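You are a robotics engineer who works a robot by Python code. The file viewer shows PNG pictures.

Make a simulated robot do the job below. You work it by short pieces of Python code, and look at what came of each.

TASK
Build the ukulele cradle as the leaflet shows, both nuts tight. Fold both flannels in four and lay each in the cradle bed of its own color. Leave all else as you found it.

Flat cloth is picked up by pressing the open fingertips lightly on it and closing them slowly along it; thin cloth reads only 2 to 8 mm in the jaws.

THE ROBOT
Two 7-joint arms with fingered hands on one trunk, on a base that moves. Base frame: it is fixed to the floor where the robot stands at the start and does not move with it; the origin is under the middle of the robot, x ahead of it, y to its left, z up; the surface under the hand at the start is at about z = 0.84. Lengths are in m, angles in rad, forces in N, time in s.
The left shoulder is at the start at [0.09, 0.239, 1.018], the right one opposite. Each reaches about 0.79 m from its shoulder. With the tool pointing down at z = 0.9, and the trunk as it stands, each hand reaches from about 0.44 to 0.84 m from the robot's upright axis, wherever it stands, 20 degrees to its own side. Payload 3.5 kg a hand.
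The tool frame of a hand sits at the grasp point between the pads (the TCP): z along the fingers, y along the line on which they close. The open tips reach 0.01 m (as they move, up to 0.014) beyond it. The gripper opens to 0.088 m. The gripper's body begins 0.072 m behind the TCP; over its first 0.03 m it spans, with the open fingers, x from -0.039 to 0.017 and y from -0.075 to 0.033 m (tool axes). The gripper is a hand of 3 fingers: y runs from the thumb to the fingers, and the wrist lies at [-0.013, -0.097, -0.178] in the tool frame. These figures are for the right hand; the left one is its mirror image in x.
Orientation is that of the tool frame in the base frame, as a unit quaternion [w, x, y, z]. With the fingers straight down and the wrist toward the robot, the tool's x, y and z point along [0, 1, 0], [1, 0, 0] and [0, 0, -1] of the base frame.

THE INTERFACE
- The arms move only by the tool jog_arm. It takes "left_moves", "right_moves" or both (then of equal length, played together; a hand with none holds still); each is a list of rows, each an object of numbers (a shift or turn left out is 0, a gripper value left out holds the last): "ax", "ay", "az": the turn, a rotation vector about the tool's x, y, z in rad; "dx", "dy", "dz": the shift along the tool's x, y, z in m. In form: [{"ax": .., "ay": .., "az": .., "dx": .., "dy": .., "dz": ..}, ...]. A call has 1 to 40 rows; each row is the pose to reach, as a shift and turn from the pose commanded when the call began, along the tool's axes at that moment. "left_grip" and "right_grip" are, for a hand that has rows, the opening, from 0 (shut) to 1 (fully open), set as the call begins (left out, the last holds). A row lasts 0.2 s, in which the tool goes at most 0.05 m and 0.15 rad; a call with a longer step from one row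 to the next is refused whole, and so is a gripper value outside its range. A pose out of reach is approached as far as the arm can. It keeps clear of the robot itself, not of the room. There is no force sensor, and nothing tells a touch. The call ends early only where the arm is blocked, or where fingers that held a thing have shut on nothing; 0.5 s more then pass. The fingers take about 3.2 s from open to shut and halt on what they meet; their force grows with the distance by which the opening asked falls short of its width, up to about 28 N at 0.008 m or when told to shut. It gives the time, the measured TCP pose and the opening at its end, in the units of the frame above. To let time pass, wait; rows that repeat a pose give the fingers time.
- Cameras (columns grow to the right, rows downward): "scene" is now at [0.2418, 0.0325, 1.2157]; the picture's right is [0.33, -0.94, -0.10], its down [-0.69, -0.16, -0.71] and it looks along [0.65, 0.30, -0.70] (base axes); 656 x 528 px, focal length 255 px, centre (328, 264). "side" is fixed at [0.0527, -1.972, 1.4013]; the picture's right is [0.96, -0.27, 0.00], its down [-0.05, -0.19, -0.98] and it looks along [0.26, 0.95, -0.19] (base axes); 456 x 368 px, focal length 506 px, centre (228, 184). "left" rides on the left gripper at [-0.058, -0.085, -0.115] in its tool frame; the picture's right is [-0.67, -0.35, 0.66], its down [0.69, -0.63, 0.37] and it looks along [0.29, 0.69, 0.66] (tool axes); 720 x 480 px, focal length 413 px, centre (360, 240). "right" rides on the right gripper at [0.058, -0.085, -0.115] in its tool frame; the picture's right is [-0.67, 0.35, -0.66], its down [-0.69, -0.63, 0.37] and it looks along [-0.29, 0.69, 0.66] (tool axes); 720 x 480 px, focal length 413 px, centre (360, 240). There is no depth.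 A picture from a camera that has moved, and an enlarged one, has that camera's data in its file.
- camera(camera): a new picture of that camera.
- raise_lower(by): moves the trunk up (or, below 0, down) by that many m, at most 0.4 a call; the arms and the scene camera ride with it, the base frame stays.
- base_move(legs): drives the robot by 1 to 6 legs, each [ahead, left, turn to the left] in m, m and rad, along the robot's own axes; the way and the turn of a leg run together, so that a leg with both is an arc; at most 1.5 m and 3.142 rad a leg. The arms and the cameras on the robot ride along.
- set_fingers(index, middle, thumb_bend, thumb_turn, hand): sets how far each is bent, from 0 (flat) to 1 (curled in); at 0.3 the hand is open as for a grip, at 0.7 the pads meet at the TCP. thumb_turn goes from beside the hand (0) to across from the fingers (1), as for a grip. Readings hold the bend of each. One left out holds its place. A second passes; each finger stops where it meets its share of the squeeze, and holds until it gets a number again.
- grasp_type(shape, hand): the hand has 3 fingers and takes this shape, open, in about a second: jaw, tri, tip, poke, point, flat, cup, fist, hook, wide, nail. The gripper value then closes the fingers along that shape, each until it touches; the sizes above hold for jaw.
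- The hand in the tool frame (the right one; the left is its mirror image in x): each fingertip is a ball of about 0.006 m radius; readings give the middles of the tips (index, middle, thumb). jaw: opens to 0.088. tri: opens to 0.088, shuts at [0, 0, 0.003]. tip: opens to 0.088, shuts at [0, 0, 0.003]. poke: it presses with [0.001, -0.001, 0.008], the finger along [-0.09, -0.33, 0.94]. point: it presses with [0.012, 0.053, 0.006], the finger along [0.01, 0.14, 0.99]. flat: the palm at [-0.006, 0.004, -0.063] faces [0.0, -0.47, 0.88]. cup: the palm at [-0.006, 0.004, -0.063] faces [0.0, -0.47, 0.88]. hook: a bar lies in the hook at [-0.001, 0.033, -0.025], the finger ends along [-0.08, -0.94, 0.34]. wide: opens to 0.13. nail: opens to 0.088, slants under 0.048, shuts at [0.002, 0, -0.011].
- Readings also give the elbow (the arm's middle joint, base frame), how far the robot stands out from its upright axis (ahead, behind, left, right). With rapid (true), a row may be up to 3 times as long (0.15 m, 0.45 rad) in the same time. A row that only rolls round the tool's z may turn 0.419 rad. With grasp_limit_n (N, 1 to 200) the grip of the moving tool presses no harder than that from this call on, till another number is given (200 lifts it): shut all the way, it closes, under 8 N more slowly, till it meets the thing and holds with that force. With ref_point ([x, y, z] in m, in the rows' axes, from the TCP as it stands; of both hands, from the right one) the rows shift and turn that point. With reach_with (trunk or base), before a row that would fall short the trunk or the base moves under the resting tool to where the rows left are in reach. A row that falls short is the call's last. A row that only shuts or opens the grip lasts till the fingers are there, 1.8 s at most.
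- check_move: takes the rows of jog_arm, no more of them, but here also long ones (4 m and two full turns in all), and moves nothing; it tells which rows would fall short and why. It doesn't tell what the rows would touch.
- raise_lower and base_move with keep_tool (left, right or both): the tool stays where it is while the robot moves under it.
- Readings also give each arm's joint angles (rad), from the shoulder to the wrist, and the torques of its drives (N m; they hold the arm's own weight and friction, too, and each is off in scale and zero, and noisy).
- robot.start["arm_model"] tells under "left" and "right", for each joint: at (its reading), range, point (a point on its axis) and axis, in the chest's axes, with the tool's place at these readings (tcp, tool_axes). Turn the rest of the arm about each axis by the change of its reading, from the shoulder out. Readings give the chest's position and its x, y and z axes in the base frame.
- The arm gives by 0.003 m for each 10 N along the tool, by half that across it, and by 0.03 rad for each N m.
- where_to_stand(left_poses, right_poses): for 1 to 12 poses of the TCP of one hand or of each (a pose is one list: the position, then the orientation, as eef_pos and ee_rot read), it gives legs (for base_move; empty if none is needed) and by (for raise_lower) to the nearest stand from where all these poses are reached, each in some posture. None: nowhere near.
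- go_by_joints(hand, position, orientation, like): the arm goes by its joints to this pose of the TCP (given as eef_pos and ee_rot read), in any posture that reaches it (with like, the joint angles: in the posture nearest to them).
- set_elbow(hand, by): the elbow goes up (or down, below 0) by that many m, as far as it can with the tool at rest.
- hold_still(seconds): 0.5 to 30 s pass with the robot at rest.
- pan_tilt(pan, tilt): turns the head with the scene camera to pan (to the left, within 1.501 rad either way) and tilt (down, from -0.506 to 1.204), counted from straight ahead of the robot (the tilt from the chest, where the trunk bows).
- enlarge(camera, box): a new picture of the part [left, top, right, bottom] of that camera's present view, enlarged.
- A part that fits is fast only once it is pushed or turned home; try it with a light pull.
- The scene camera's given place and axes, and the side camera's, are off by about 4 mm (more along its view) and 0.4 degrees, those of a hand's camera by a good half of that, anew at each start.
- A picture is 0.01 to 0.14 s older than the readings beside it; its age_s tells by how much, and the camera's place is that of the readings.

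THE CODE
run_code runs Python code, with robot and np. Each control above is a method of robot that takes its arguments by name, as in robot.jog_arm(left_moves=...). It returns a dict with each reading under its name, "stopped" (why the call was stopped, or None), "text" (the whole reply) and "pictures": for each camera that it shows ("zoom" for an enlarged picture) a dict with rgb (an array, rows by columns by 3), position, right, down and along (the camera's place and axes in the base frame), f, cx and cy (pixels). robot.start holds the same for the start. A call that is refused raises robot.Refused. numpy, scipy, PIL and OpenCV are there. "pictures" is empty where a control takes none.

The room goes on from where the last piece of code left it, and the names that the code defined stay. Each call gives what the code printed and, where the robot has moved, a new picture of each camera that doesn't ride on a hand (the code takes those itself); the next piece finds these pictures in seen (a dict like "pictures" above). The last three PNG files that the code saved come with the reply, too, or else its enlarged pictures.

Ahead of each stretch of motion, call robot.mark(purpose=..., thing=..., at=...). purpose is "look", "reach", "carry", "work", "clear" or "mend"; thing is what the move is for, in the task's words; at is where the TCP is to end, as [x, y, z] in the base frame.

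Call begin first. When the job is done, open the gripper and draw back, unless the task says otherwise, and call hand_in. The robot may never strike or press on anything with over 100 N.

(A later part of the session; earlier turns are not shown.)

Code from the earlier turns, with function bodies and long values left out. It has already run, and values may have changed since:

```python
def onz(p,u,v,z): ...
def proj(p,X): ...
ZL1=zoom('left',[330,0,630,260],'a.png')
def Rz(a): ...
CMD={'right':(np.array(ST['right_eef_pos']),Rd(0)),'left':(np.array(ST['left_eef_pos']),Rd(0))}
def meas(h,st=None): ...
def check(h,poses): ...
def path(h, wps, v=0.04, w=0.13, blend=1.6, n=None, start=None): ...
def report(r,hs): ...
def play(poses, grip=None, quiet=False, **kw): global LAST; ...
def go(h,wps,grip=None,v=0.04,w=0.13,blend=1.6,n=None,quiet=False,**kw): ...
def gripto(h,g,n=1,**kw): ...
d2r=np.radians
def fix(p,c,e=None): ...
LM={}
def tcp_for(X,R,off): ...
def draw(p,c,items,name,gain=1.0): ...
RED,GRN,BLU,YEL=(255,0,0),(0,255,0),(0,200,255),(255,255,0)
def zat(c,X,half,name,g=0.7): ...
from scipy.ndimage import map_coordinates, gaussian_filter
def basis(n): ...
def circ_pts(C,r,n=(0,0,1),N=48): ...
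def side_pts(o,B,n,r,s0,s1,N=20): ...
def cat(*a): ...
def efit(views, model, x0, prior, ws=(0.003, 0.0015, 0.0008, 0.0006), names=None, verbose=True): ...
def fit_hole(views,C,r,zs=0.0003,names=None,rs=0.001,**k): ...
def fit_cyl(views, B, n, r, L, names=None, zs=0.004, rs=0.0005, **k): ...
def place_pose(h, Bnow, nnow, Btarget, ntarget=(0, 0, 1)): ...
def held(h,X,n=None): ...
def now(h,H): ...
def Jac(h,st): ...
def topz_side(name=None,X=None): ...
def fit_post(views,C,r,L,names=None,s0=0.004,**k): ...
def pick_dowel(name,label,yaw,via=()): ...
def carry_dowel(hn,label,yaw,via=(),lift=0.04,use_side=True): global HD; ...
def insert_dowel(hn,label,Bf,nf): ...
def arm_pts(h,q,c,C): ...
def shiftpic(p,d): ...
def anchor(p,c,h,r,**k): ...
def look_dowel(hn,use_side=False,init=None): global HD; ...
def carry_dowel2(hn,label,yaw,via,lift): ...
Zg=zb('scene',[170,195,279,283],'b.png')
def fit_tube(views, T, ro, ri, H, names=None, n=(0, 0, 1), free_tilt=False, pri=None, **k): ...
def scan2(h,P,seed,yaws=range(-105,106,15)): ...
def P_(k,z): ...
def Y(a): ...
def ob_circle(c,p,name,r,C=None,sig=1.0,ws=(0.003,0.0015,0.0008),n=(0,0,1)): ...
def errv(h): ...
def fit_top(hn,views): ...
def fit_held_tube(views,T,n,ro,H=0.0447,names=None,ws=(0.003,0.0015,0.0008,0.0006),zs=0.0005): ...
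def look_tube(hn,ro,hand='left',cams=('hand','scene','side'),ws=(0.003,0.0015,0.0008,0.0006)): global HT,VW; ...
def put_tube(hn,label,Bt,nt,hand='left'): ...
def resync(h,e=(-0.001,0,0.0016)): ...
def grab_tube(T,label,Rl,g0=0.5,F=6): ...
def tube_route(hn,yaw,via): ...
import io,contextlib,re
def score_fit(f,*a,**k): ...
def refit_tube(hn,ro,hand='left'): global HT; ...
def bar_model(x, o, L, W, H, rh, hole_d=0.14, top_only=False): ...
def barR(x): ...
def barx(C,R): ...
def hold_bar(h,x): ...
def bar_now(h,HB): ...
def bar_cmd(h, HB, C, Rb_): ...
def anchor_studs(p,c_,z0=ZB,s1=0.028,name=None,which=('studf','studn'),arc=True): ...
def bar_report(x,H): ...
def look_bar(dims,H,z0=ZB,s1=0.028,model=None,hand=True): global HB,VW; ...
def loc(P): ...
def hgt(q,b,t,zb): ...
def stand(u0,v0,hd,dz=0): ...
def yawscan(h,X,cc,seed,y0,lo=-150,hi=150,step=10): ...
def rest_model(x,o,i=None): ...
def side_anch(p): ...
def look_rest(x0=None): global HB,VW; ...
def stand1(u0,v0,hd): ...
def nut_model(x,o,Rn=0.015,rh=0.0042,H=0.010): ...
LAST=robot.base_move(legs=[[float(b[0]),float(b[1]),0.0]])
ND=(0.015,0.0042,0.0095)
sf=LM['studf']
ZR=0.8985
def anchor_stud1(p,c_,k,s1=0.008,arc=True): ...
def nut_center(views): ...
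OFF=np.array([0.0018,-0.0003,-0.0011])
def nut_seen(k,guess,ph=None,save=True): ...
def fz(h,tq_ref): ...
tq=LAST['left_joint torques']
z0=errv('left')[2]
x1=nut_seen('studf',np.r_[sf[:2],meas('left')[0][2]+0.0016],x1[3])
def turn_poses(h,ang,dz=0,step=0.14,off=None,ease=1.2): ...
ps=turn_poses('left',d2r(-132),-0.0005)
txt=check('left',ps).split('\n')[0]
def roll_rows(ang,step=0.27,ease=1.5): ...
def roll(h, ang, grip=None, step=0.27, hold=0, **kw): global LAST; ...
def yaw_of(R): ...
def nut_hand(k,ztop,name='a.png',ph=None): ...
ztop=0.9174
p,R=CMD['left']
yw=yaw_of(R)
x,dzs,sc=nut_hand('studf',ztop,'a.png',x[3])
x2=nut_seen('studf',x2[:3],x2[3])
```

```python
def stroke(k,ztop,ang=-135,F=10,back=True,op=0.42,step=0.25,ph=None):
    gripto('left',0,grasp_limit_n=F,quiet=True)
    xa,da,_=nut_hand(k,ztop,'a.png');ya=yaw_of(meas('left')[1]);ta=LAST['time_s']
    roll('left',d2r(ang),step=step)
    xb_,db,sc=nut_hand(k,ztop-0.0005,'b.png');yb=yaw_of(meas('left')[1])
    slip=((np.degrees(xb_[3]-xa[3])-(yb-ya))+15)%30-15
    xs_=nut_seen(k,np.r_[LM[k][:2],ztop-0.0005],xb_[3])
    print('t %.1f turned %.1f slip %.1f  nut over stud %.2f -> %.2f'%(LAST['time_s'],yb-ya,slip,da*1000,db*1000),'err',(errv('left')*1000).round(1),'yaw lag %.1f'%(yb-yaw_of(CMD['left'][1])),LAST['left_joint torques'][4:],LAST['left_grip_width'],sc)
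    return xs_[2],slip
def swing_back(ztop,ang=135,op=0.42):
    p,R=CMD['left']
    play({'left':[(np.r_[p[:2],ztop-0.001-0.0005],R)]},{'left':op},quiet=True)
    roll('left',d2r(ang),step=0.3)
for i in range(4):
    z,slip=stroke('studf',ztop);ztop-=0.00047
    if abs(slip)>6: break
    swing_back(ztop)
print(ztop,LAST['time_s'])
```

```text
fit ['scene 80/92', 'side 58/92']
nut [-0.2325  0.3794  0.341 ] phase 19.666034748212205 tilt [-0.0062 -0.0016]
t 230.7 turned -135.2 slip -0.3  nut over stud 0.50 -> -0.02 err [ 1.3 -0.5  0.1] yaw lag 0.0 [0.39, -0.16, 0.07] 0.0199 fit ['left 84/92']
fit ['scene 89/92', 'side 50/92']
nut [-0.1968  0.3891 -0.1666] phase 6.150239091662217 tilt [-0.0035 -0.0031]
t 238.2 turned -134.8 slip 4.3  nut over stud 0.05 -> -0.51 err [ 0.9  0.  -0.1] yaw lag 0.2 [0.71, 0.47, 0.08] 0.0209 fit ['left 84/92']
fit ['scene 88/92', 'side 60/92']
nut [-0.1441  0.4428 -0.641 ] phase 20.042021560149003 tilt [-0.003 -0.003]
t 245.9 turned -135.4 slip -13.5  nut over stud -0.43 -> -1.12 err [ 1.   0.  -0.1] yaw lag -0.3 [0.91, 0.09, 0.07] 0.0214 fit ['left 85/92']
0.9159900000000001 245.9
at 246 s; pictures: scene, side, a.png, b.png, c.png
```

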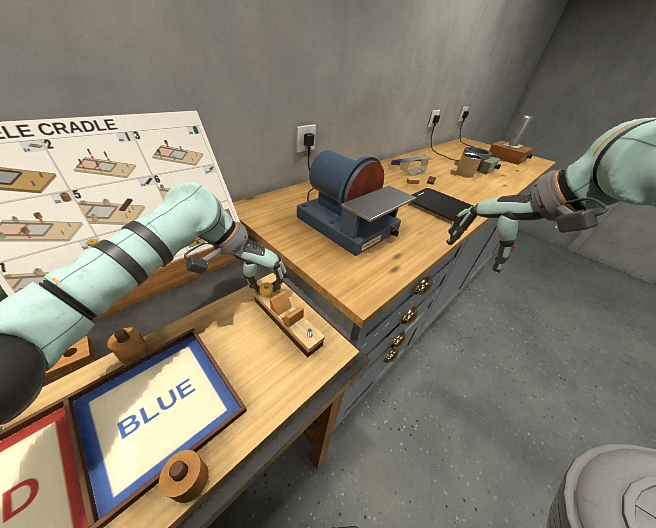

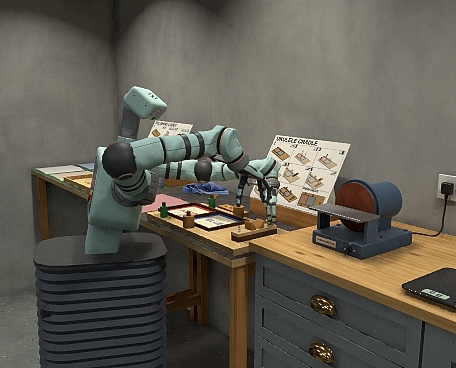

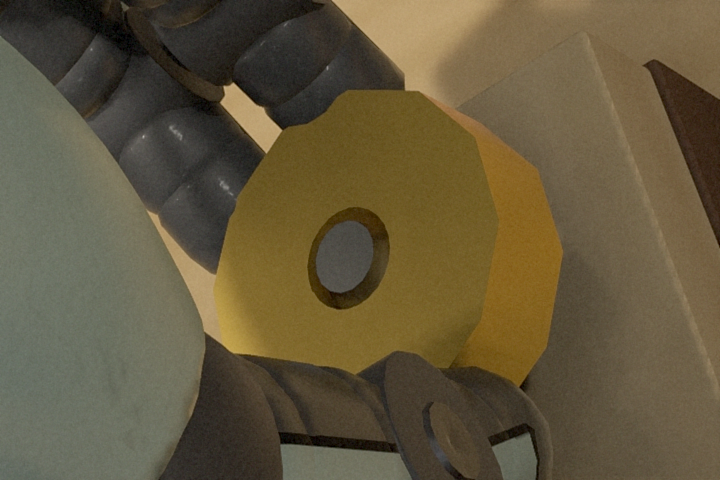

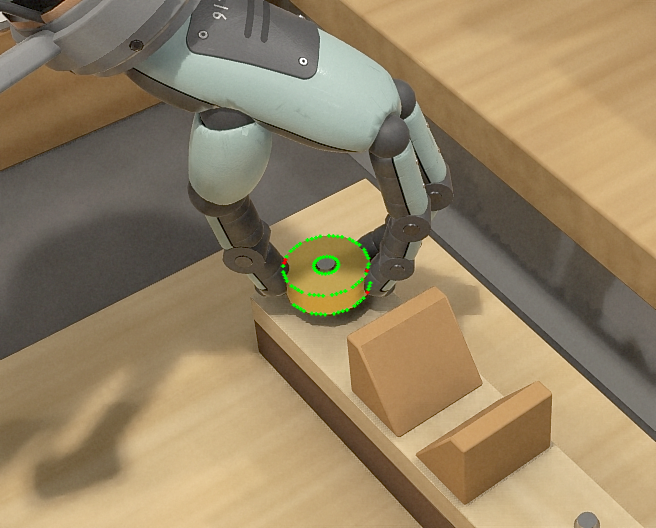

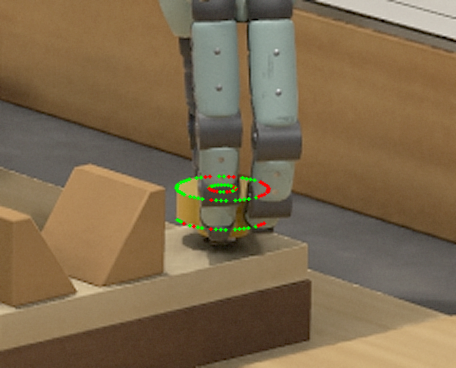

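```python
def quiet(f,*a,**k):
    with contextlib.redirect_stdout(io.StringIO()): return f(*a,**k)
def stroke(k,ztop,ph0,ang=-135,F=10,step=0.25):
    gripto('left',0,grasp_limit_n=F,quiet=True);ya=yaw_of(meas('left')[1])
    roll('left',d2r(ang),step=step);yb=yaw_of(meas('left')[1])
    x=quiet(nut_seen,k,np.r_[LM[k][:2],ztop-0.0005])
    ph=np.degrees(x[3]);dy=(yb-ya+180)%360-180;slip=((ph-ph0-dy)+15)%30-15
    print('t %.1f turned %.1f slip %.1f phase %.1f  top-stud %.2f'%(LAST['time_s'],dy,slip,ph%30,(x[2]-LM[k][2])*1000),'err',(errv('left')*1000).round(1),'lag %.1f'%(yb-yaw_of(CMD['left'][1])),LAST['left_joint torques'][4:],LAST['left_grip_width'])
    return x[2],ph,slip
ph=20.0;ztop=sf[2]-0.00064
for i in range(6):
    swing_back(ztop)
    z,ph,slip=stroke('studf',ztop,ph);dz=ztop-z;ztop=z if abs(dz-0.0005)<0.0006 else ztop-0.0005
    if abs(slip)>6 or dz<0.0002: break
zat('left',np.r_[sf[:2],ztop],90,'a.png')
```

```text
t 253.8 turned -134.7 slip -0.5 phase 4.8  top-stud -1.12 err [ 0.6  0.2 -0.1] lag 0.1 [0.44, 0.26, 0.02] 0.0192
t 261.6 turned -134.8 slip 2.1 phase 22.0  top-stud -1.64 err [ 0.9  0.5 -0.4] lag 0.1 [1.15, 0.47, 0.06] 0.0214
t 269.4 turned -135.1 slip -2.3 phase 4.6  top-stud -1.98 err [ 0.5  0.2 -0.2] lag -0.1 [1.02, 0.15, 0.13] 0.0211
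t 276.7 turned -135.1 slip 2.9 phase 22.4  top-stud -2.46 err [ 0.8 -0.2 -0.4] lag -0.2 [0.6, -0.33, 0.07] 0.0211
t 284.2 turned -135.0 slip -2.5 phase 5.0  top-stud -2.86 err [1.4 0.1 0.1] lag 0.0 [1.12, 0.19, 0.12] 0.0211
t 292.0 turned -135.3 slip 2.7 phase 22.4  top-stud -3.35 err [ 0.7  0.2 -0.1] lag -0.2 [0.75, 0.0, 0.12] 0.0204
at 292 s; pictures: scene, side, b.png, c.png, a.png
```

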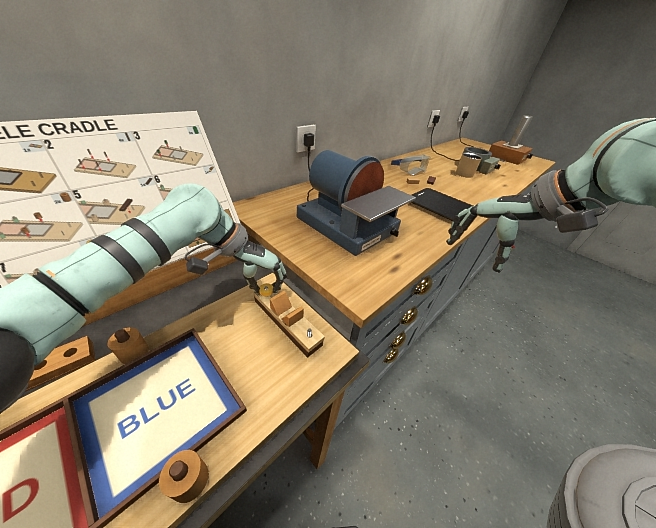

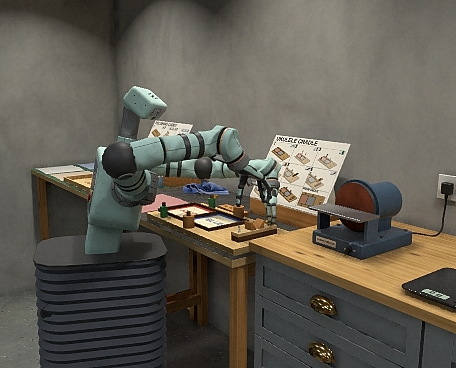

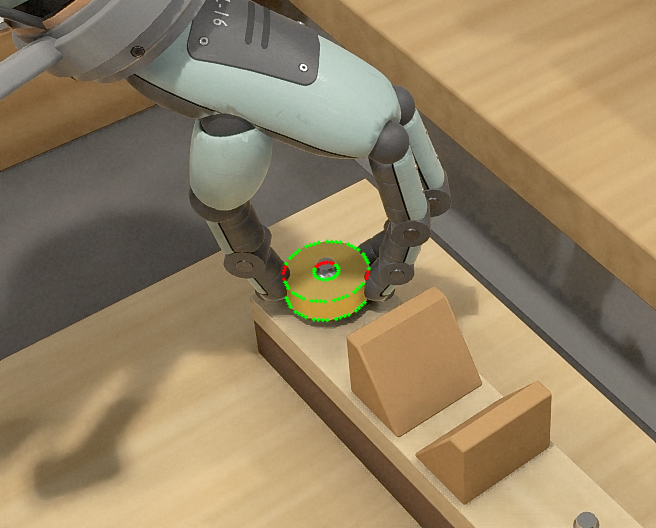

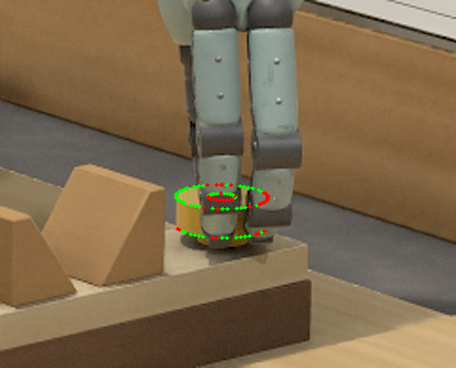

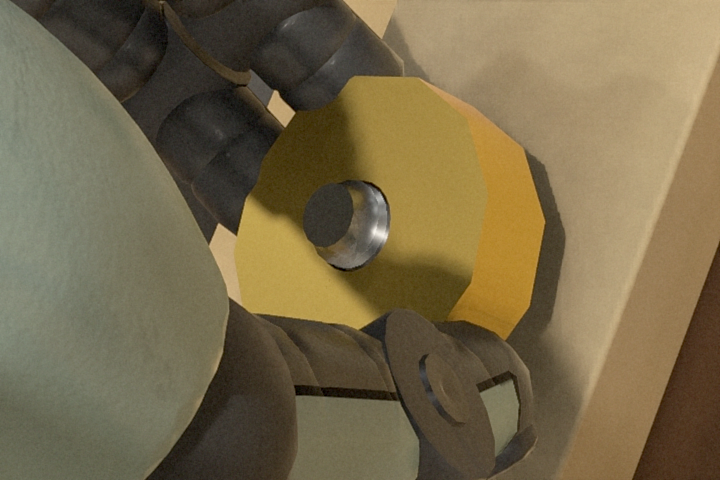

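```python
swing_back(ztop)
D1=zat('side',np.r_[sf[:2],0.905],12,'a.png',0.55);print(D1['f'])
it=[('circ',np.r_[sf[:2],z],r,c_) for z,r,c_ in((ZR,0.009,GRN),(ztop,0.015,RED))]
draw(side_anch(D1),'side',it,'b.png',2.0)
```

```text
8088.6
at 296 s; pictures: scene, side, a.png, b.png
```

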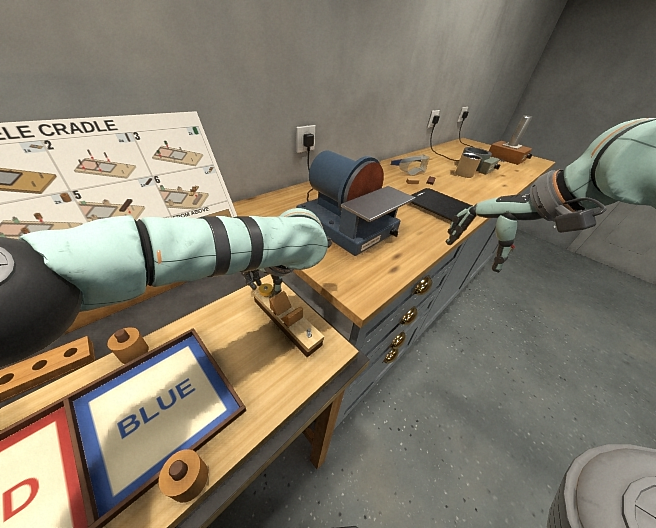

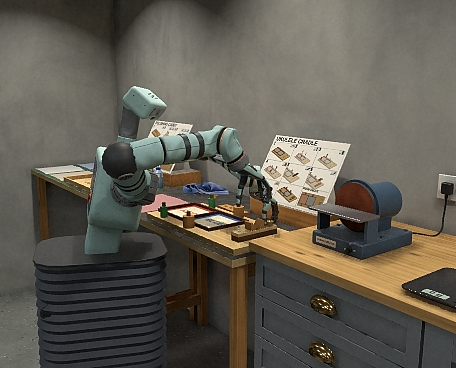

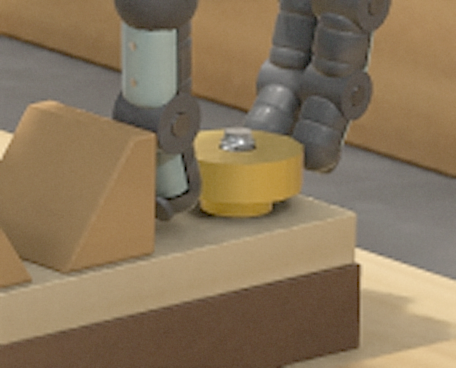

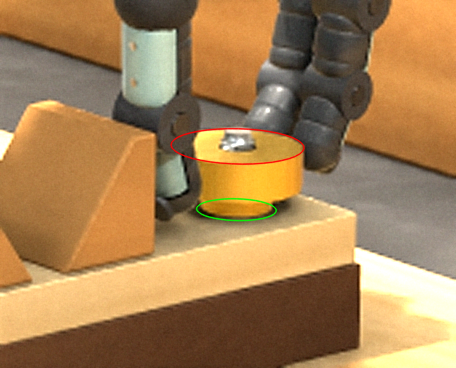

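```python
z,ph,slip=stroke('studf',ztop,ph,step=0.22);ztop=z
def part(k,ztop,ph0,ang,step=0.2):
    ya=yaw_of(meas('left')[1]);roll('left',d2r(ang),step=step);yb=yaw_of(meas('left')[1])
    x=quiet(nut_seen,k,np.r_[LM[k][:2],ztop]);ph=np.degrees(x[3]);dy=(yb-ya+180)%360-180;slip=((ph-ph0-dy)+15)%30-15
    print('t %.1f turned %.1f slip %.1f phase %.1f  top-stud %.2f'%(LAST['time_s'],dy,slip,ph%30,(x[2]-LM[k][2])*1000),'err',(errv('left')*1000).round(1),'lag %.1f'%(yb-yaw_of(CMD['left'][1])),LAST['left_joint torques'][4:],LAST['left_grip_width'])
    return x[2],ph,slip
if abs(slip)<6:
    swing_back(ztop);gripto('left',0,grasp_limit_n=12,quiet=True)
    for i in range(3):
        z,ph,slip=part('studf',ztop,ph,-45)
        if abs(slip)>5 or abs(LAST['left_joint torques'][6])>0.25: break
zat('left',np.r_[sf[:2],ztop],90,'a.png')
```

```text
t 300.2 turned -134.8 slip 1.3 phase 8.9  top-stud -3.87 err [ 0.8  0.1 -0.1] lag 0.1 [0.75, -0.08, 0.0] 0.0214
t 306.8 turned -45.1 slip 13.1 phase 7.0  top-stud -4.09 err [ 0.7  1.8 -0.1] lag 0.0 [-0.07, 0.87, -0.08] 0.0204
at 307 s; pictures: scene, side, b.png, c.png, a.png
```

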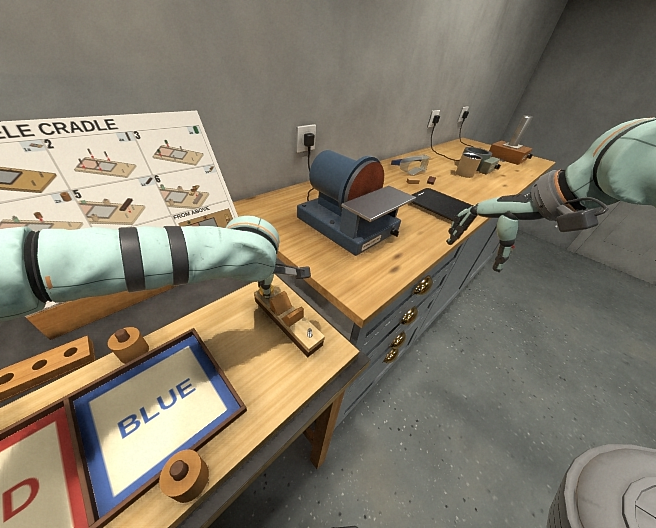

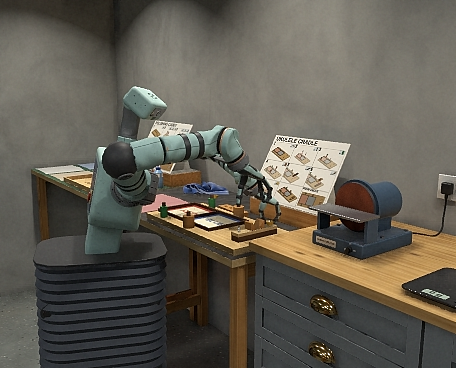

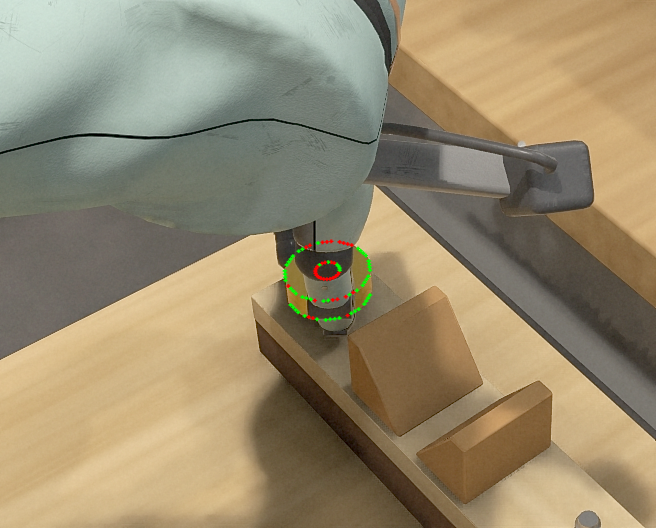

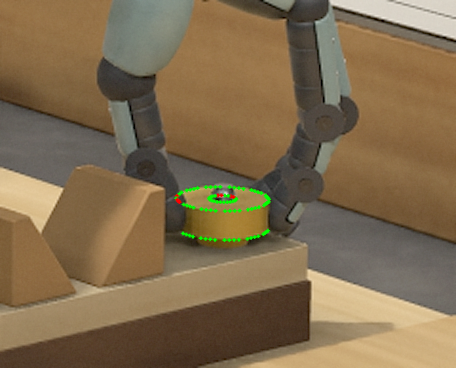

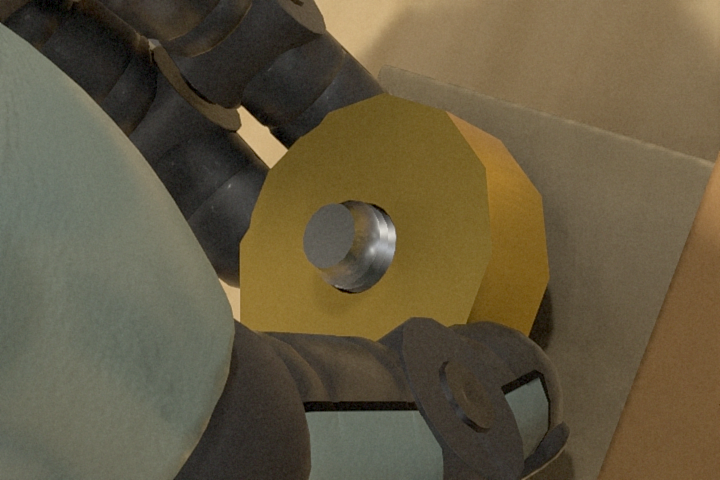

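```python
def nut_phase(k,ztop,name='a.png'):
    La=zat('left',np.r_[LM[k][:2],ztop],85,name);q=fix(La,'left')
    im=gaussian_filter((La['rgb']/255.)**0.6,(1.2,1.2,0));G=np.sqrt((np.gradient(im,axis=0)**2+np.gradient(im,axis=1)**2).sum(-1));G=np.minimum(G,0.03)
    res=[]
    for dph in d2r(np.arange(0,30,5)):
        x=quiet(efit,[(La,'left')],lambda x,o,i:nut_model(x,o,*ND),[*LM[k][:2],ztop,dph,0,0],[.002,.002,1e-4,.01,1e-4,1e-4],ws=(0.003,0.0015))
        x=quiet(efit,[(La,'left')],lambda x,o,i:nut_model(x,o,*ND),x,[.002,.002,2e-3,.2,.02,.02],ws=(0.0007,0.0004))
        uv=proj(q,nut_model(x,q['position'],*ND)[0][24:])-0.5;res.append((map_coordinates(G,[uv[:,1],uv[:,0]],order=1).mean(),np.degrees(x[3])%30,x))
    res.sort(key=lambda r:-r[0]);x=res[0][2]
    quiet(efit,[(La,'left')],lambda x,o,i:nut_model(x,o,*ND),x,[.002,.002,2e-3,.2,.02,.02],ws=(0.0004,),names=[name])
    return res[0][1],[(round(r[0]*1000,1),round(r[1],1)) for r in res[:4]]
ph_h,dbg=nut_phase('studf',ztop);print(ph_h,dbg,'expected',(8.9-45)%30,LAST['left_joint torques'])
```

```text
8.392843500532937 [(np.float64(22.7), np.float64(8.4)), (np.float64(22.5), np.float64(8.2)), (np.float64(22.4), np.float64(8.2)), (np.float64(22.3), np.float64(8.3))] expected 23.9 [14.58, 2.23, 7.67, 0.07, -0.07, 0.87, -0.08]
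at 307 s; pictures: a.png
```

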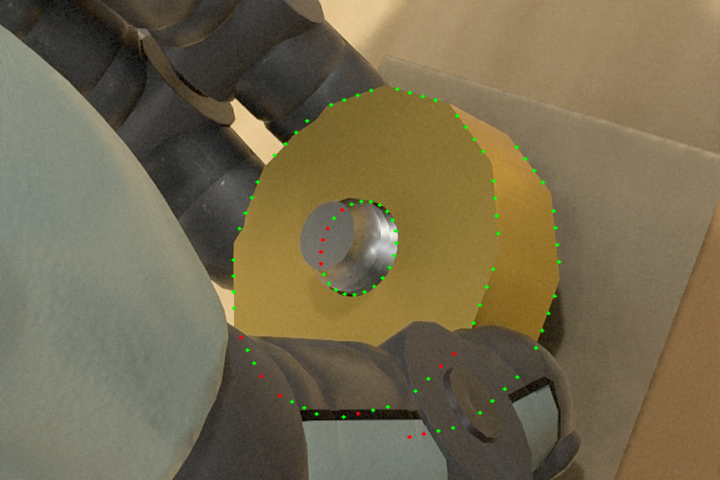

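```python
def part(k,ztop,ph0,ang,step=0.15,**kw):
    ya=yaw_of(meas('left')[1]);roll('left',d2r(ang),step=step,**kw);yb=yaw_of(meas('left')[1])
    ph,dbg=nut_phase(k,ztop);dy=(yb-ya+180)%360-180;turn=-((ph0-ph+5)%30-5)
    print('t %.1f yaw %.1f hand turned %.1f nut turned %.1f (mod 30) phase %.1f'%(LAST['time_s'],yb,dy,turn,ph),'err',(errv('left')*1000).round(1),'lag %.1f'%(yb-yaw_of(CMD['left'][1])),LAST['left_joint torques'],LAST['left_grip_width'],LAST['left_fingertips'])
    return ph,turn
ph_h,turn=part('studf',ztop-0.0002,ph_h,-20)
```

```text
t 307.8 yaw -29.7 hand turned -19.8 nut turned -10.8 (mod 30) phase 27.6 err [-0.4 -1.5  0.4] lag 0.3 [13.92, 5.99, 6.33, -1.37, -0.23, -0.08, -0.19] 0.019 [[-0.0065, 0.0147, 0.0044], [0.0095, 0.0159, 0.0039], [-0.0023, -0.0171, 0.0018]]
at 308 s; pictures: scene, side, a.png
```

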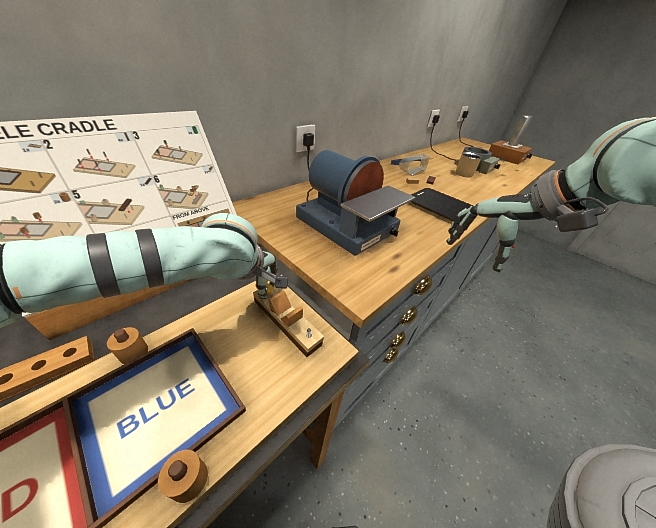

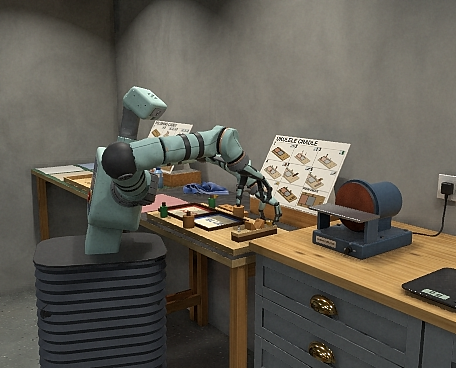

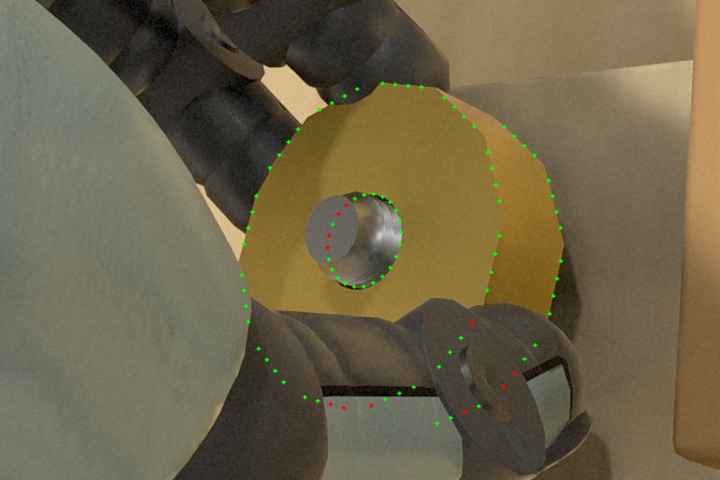

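```python
gripto('left',0,grasp_limit_n=18,quiet=True)
ph_h,turn=part('studf',ztop-0.0002,ph_h,-15)
```

```text
t 309.3 yaw -44.5 hand turned -14.7 nut turned -2.7 (mod 30) phase 24.9 err [ 0.  -0.7  0. ] lag 0.5 [14.04, 6.96, 6.1, -1.71, -0.55, -0.4, -0.39] 0.0187 [[-0.0049, 0.0166, 0.0028], [0.0094, 0.0151, 0.0033], [-0.0053, -0.0171, 0.0021]]
at 309 s; pictures: scene, side, a.png
```

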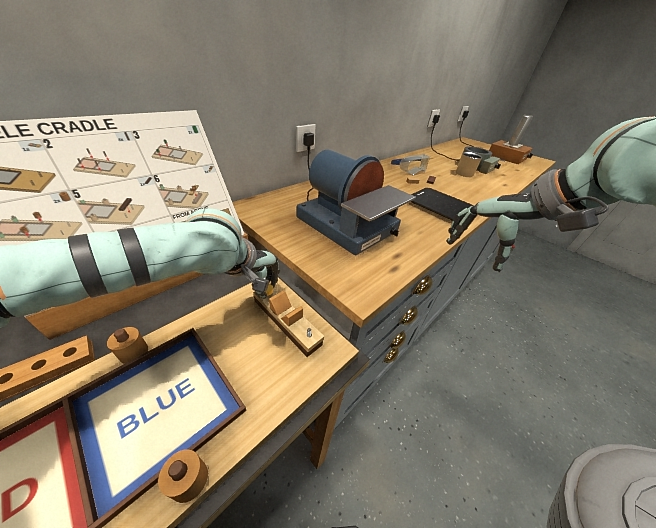

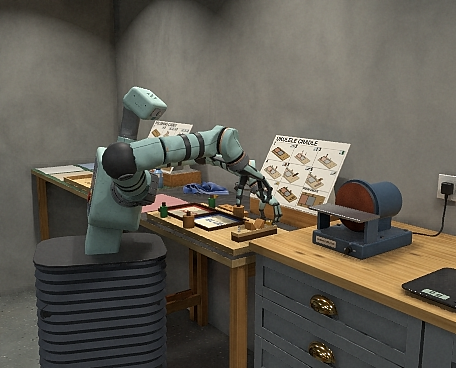

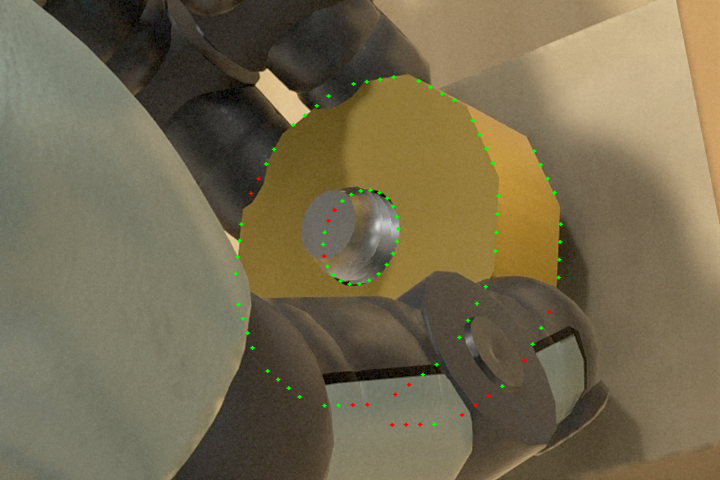

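```python
p,R=CMD['left']
play({'left':[(p,R),(p+R@[0.001,0,0],R)]},{'left':0.42},quiet=True)
ph0,_=nut_phase('studf',ztop-0.0002);print('released phase',ph0,LAST['left_joint torques'])
gripto('left',0,grasp_limit_n=26,quiet=True);print(LAST['left_joint torques'],LAST['left_fingertips'])
ph_h,turn=part('studf',ztop-0.0002,ph0,-14)
ph_h,turn=part('studf',ztop-0.0002,ph_h,-12)
```

```text
released phase 26.10813087379858 [14.06, 3.98, 6.23, -1.24, -0.1, 0.26, -0.04]
[15.22, 3.44, 6.84, -0.26, 0.17, 0.61, 0.02] [[-0.0089, 0.0171, 0.0033], [0.0098, 0.0145, 0.0028], [0.0003, -0.016, 0.0014]]
t 313.4 yaw -58.4 hand turned -13.6 nut turned -0.7 (mod 30) phase 25.4 err [ 1.9  1.6 -0.2] lag 0.6 [14.5, 1.14, 7.13, 1.17, 0.83, 0.76, 0.06] 0.0178 [[-0.0047, 0.0179, 0.0032], [0.01, 0.0125, 0.0027], [-0.0041, -0.0161, 0.0016]]
t 314.4 yaw -70.2 hand turned -11.8 nut turned -1.1 (mod 30) phase 24.3 err [ 3.   1.8 -0.2] lag 0.8 [15.23, -0.44, 6.49, 3.18, 1.58, 0.72, 0.01] 0.0175 [[-0.0042, 0.0177, 0.0028], [0.0096, 0.0113, 0.0021], [-0.0058, -0.0158, 0.0026]]
at 314 s; pictures: scene, side, a.png
```

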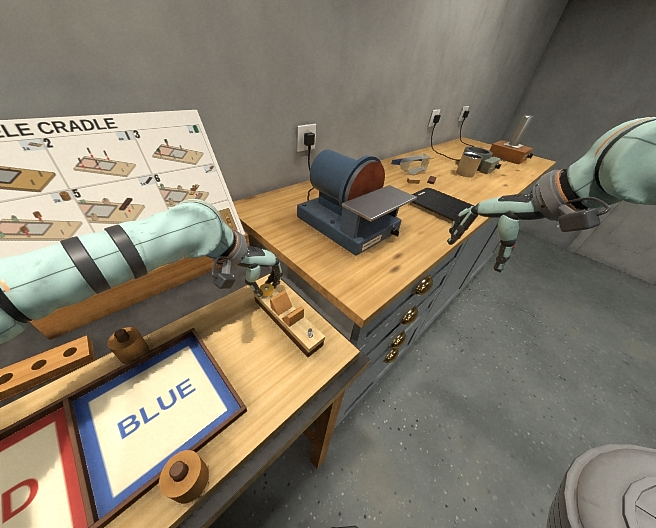

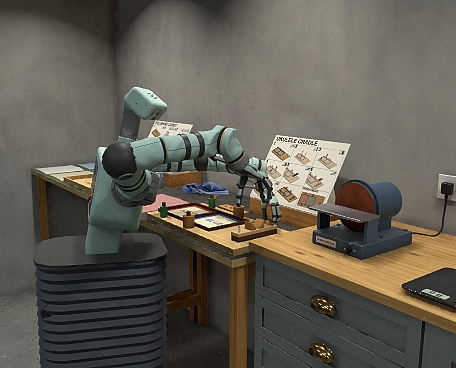

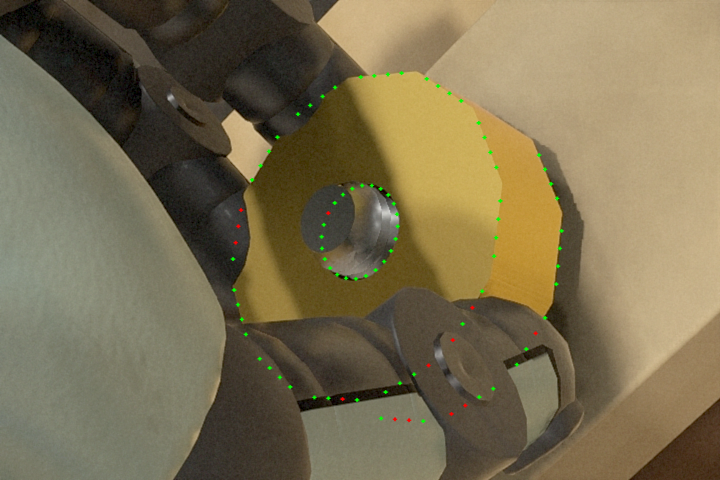

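```python
robot.mark(purpose='clear',thing='first nut',at=list(CMD['left'][0]+[0,0,0.06]))
gripto('left',0.45,n=2,grasp_limit_n=7,quiet=True)
ph0,_=nut_phase('studf',ztop-0.0002);print('released phase',ph0)
n1=LM['nut1'];best=None
for dph in d2r(np.arange(0,30,5)):
    r=score_fit(efit,[(Zg,'scene'),(ZL1,'left')],lambda x,o,i:nut_model(x,o,*ND),[*n1,dph,0,0],[.002,.002,.0005,.2,1e-4,1e-4],ws=(0.002,0.001,0.0005));print(r[0],r[1][:3],np.degrees(r[1][3])%30)
p=CMD['left'][0];Rl=Y(30)
wp=[(p+[0,0,0.05],None,0.02),((0.60,-0.05,0.99),Y(-35)),((0.62,0.34,0.97),Y(22)),(np.r_[n1[:2],0.93],Rl,0.03),(np.r_[n1[:2],0.885],Rl,0.02)]
ps=path('left',wp);txt=check('left',ps+[(np.r_[n1[:2],0.85],Rl)]).split('\n')[0];print(len(ps),txt);assert txt.startswith('every')
robot.mark(purpose='reach',thing='second nut',at=list(np.r_[n1[:2],0.853]))
play({'left':ps},{'left':0.5});print(LAST['left_elbow'])
La=zat('left',n1,90,'a.png');zat('side',np.r_[sf[:2],0.905],12,'b.png',0.55)
```

```text
released phase 25.427612022019566
181 [0.651  0.4191 0.8541] 5.114075116629654
183 [0.6511 0.4192 0.854 ] 9.114312596827558
183 [0.6511 0.4191 0.854 ] 9.38316871804877
182 [0.651  0.4191 0.8541] 13.11487282270847
182 [0.651  0.4191 0.8541] 15.998013089217812
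178 [0.6511 0.4191 0.854 ] 25.520966584219504
26 every row is in reach
left t=322.2 p [0.6511 0.4193 0.8838] err mm [-0.1  0.8 -1.2] rot [-0.004  0.    -0.002] w 0.0432 q [1.356, 1.663, -1.51, 1.211, 1.813, -0.766, 0.705]
[0.294, 0.301, 1.142]
at 322 s; pictures: scene, side, a.png, b.png
```

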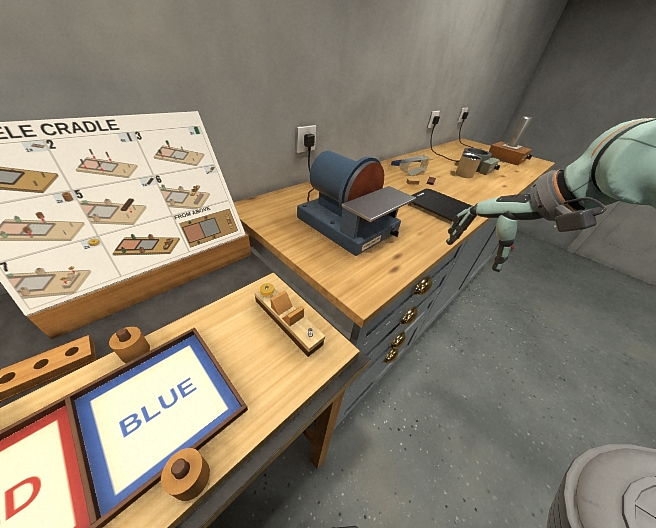

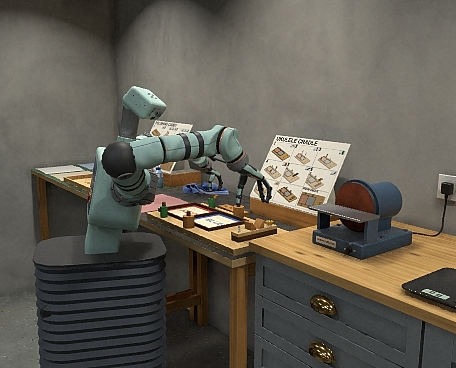

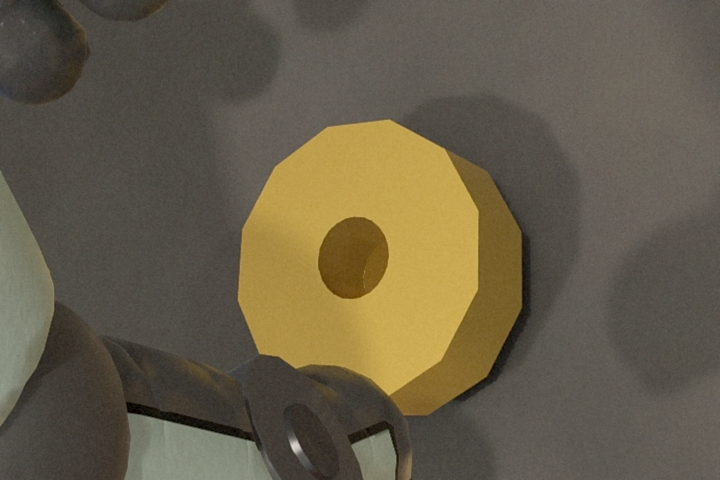

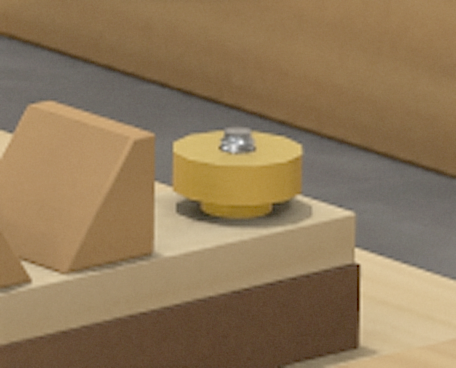

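```python
q=fix(La,'left');c_=onz(q,353.5,257.5,0.8543);v_=onz(q,389,120,0.8543);ph=np.degrees(np.arctan2(*(v_-c_)[1::-1]));print(c_,ph%30)
yw=30+((ph+15-30+15)%30-15);Rl=Y(yw);print(yw)
g=tcp_for(np.r_[c_[:2],0.8500],Rl,[0.0008,-0.001,0.003])-errv('left')
go('left',[(g,Rl,0.01)],grip=0.48)
gripto('left',0,grasp_limit_n=7);print(LAST['left_fingertips'])
HN=held('left',c_,np.array([0,0,1.]));print(HN)
sn=LM['studn'];Rl=Y(-30)
t=tcp_for(sn+[0,0,0.014+0.004],Rl,HN[0])
wp=[(g+[0,0,0.03],None,0.012),(g+[-0.02,-0.06,0.125],None),(t+[0.02,0.1,0.05],Y(-25)),(t+[0,0,0.025],Rl,0.03),(t,Rl,0.01)]
ps=path('left',wp);n0=len(ps);ys=list(range(-40,-181,-10));txt=check('left',ps+[(t-[0,0,0.02],Rl)]).split('\n')[0];print(n0,txt);assert txt.startswith('every')
robot.mark(purpose='carry',thing='second nut',at=list(t-[0,0,0.016]))
play({'left':ps});print(LAST['left_elbow'])
txt=check('left',[(t-[0,0,0.02],Rl)]+[(t-[0,0,0.02],Y(y)) for y in ys]).split('\n')[0];print(txt[:200])
La=zat('left',sn+[0,0,0.012],90,'a.png');Sa=zat('scene',sn,54.6,'b.png');Da=zat('side',sn,20,'c.png');print(now('left',HN))
```

```text
[0.6495 0.4194 0.8543] 9.82108174385186
24.821081743851863
left t=323.6 p [0.651  0.4183 0.8526] err mm [ 0.2  0.  -1.6] rot [-0.001 -0.002 -0.001] w 0.0427 q [1.269, 1.628, -1.492, 1.176, 1.88, -0.654, 0.52]
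left t=325.3 p [0.651  0.4192 0.8528] err mm [ 0.2  0.9 -1.4] rot [-0.001 -0.002 -0.001] w 0.023 q [1.267, 1.627, -1.491, 1.173, 1.885, -0.656, 0.517]
[[-0.0055, 0.0154, 0.0043], [0.0087, 0.0154, 0.0031], [0.0, -0.021, 0.0021]]
(array([ 0.0008, -0.0013, -0.0015]), array([-0.0017,  0.0011, -1.    ]))
29 every row is in reach
left t=332.0 p [ 0.5432 -0.3581  0.9327] err mm [ 0.2  0.3 -0.5] rot [ 0.001 -0.002 -0.002] w 0.0228 q [1.944, 0.408, -1.408, 1.796, 1.503, -1.496, 1.84]
[0.492, -0.014, 1.152]
left hand would fall short: row 16 (row 16: the arm would meet the robot's body; short by 0.0 m and 0.087 rad; the last pose is in reach with the trunk moved by -0.05 m; with reach_with the robot look
(array([ 0.5424, -0.3568,  0.9342]), array([-0.0016, -0.003 ,  1.    ]))
at 332 s; pictures: scene, side, a.png, b.png, c.png
```

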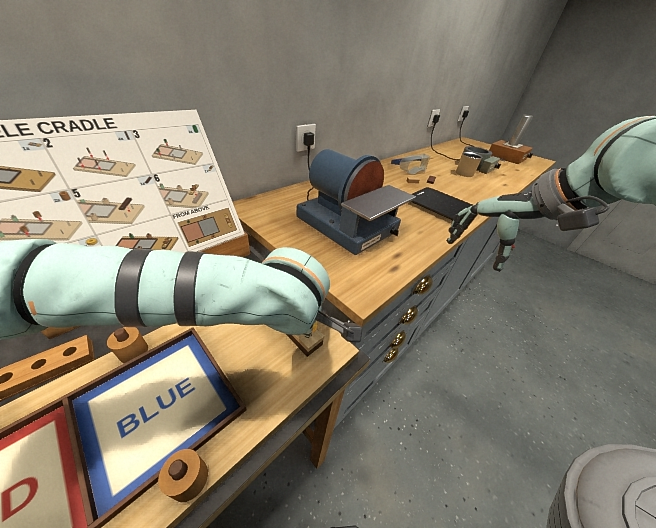

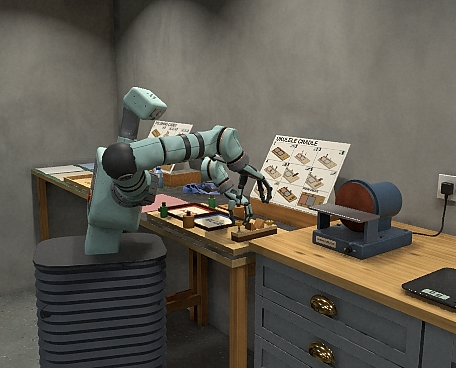

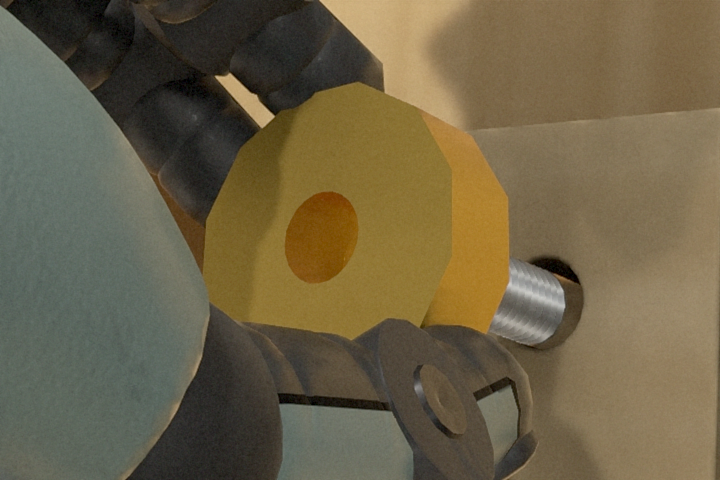

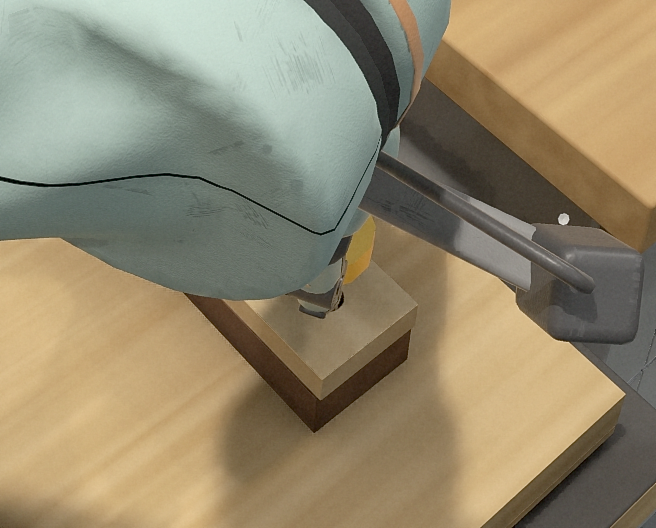

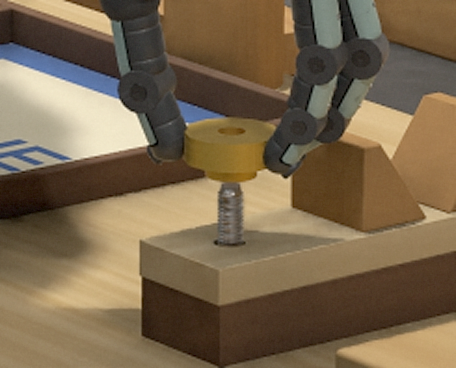

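```python
def anchor_lat(p,c_,k,z0,z1):
    q=fix(p,c_);S=LM[k];d=(S-q['position']);d[2]=0;d/=np.linalg.norm(d);e1=np.array([d[1],-d[0],0])
    x=efit([(p,c_)],lambda x,o,j:side_pts(o,np.r_[S[:2],z0]+x[0]*e1,(0,0,1),0.004,0,z1-z0,16),[0],[.003],ws=(0.003,0.0012,0.0006));print('anchor',c_,x*1000)
    return shiftpic(p,-x[0]*e1),e1
def look_nut_n(ztop,z1h=0.9055,z1s=0.911):
    La=zat('left',np.r_[sn[:2],ztop-0.005],90,'a.png');Da=side_anch(zat('side',sn,20,'c.png'))
    LaA,e1=anchor_lat(La,'left','studn',0.8995,z1h);DaA,e2=anchor_lat(Da,'side','studn',0.9,z1s)
    best=None
    for dph in d2r(np.arange(0,30,6)):
        r=score_fit(efit,[(LaA,'left'),(DaA,'side')],lambda x,o,i:nut_model(x,o,*ND),[*now('left',HN)[0],dph,0,0],[.002,.002,.002,.2,.05,.05],ws=(0.003,0.0015,0.0007,0.0004))
        if best is None or r[0]>best[0]: best=r
    x=efit([(LaA,'left'),(DaA,'side')],lambda x,o,i:nut_model(x,o,*ND),best[1],[.002,.002,.002,.2,.05,.05],ws=(0.0005,),names=['a.png','c.png']);print((x[:3]-sn)*1000,x[3:],np.degrees(x[3])%30);return x
xN=look_nut_n(0.934)
```

```text
fit ['left 32/32']
anchor left [0.2052]
fit ['side 28/32']
anchor side [-0.1876]
fit ['left 81/92', 'side 80/92']
[ 0.1024  1.1582 17.4161] [0.24   0.0167 0.0014] 13.752343909171866
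at 332 s; pictures: a.png, c.png
```

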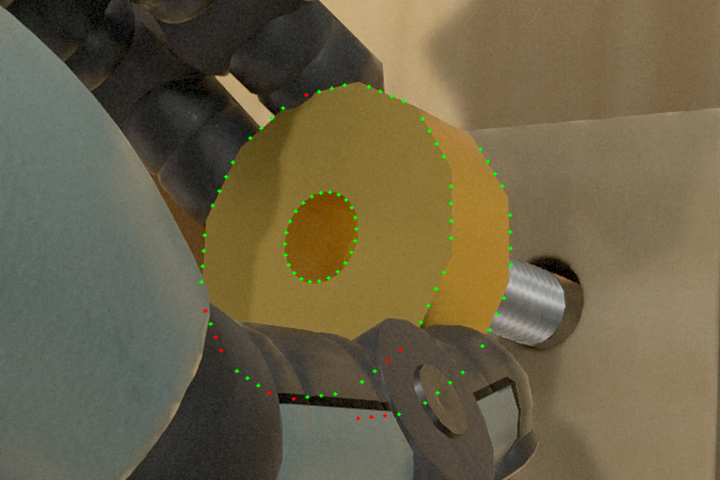

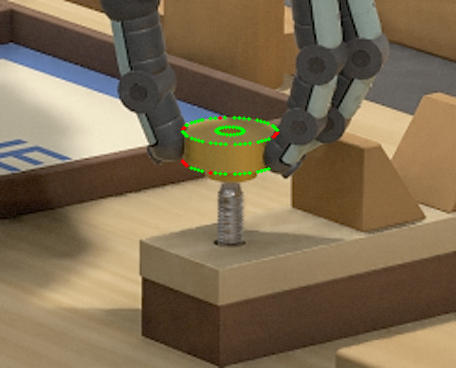

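```python
p,R=CMD['left'];d=np.array([-0.0001,-0.0011,0]);Rl=Y(-36)
piv=p+R@[0.001,-0.001,0];p1=piv+Rz(d2r(-6))@(p-piv)+d
go('left',[(p1+[0,0,-0.0015],Rl,0.002),(p1+[0,0,-0.009],Rl,0.003)],blend=1)
HN=(HN[0]+[0.0006,-0.0003,0],HN[1])
xN=look_nut_n(0.925,0.902,0.906)
```

```text
left t=333.3 p [ 0.5436 -0.3592  0.9244] err mm [0.8 0.4 0.2] rot [ 0.    -0.004  0.002] w 0.0228 q [1.897, 0.417, -1.395, 1.798, 1.456, -1.433, 1.707]
fit ['left 20/32']
anchor left [1.2297]
fit ['side 30/32']
anchor side [-0.1053]
fit ['left 85/92', 'side 83/92']
[0.7941 1.0363 8.8678] [ 0.1614 -0.0116  0.0203] 9.246769887904707
at 333 s; pictures: scene, side, a.png, c.png
```

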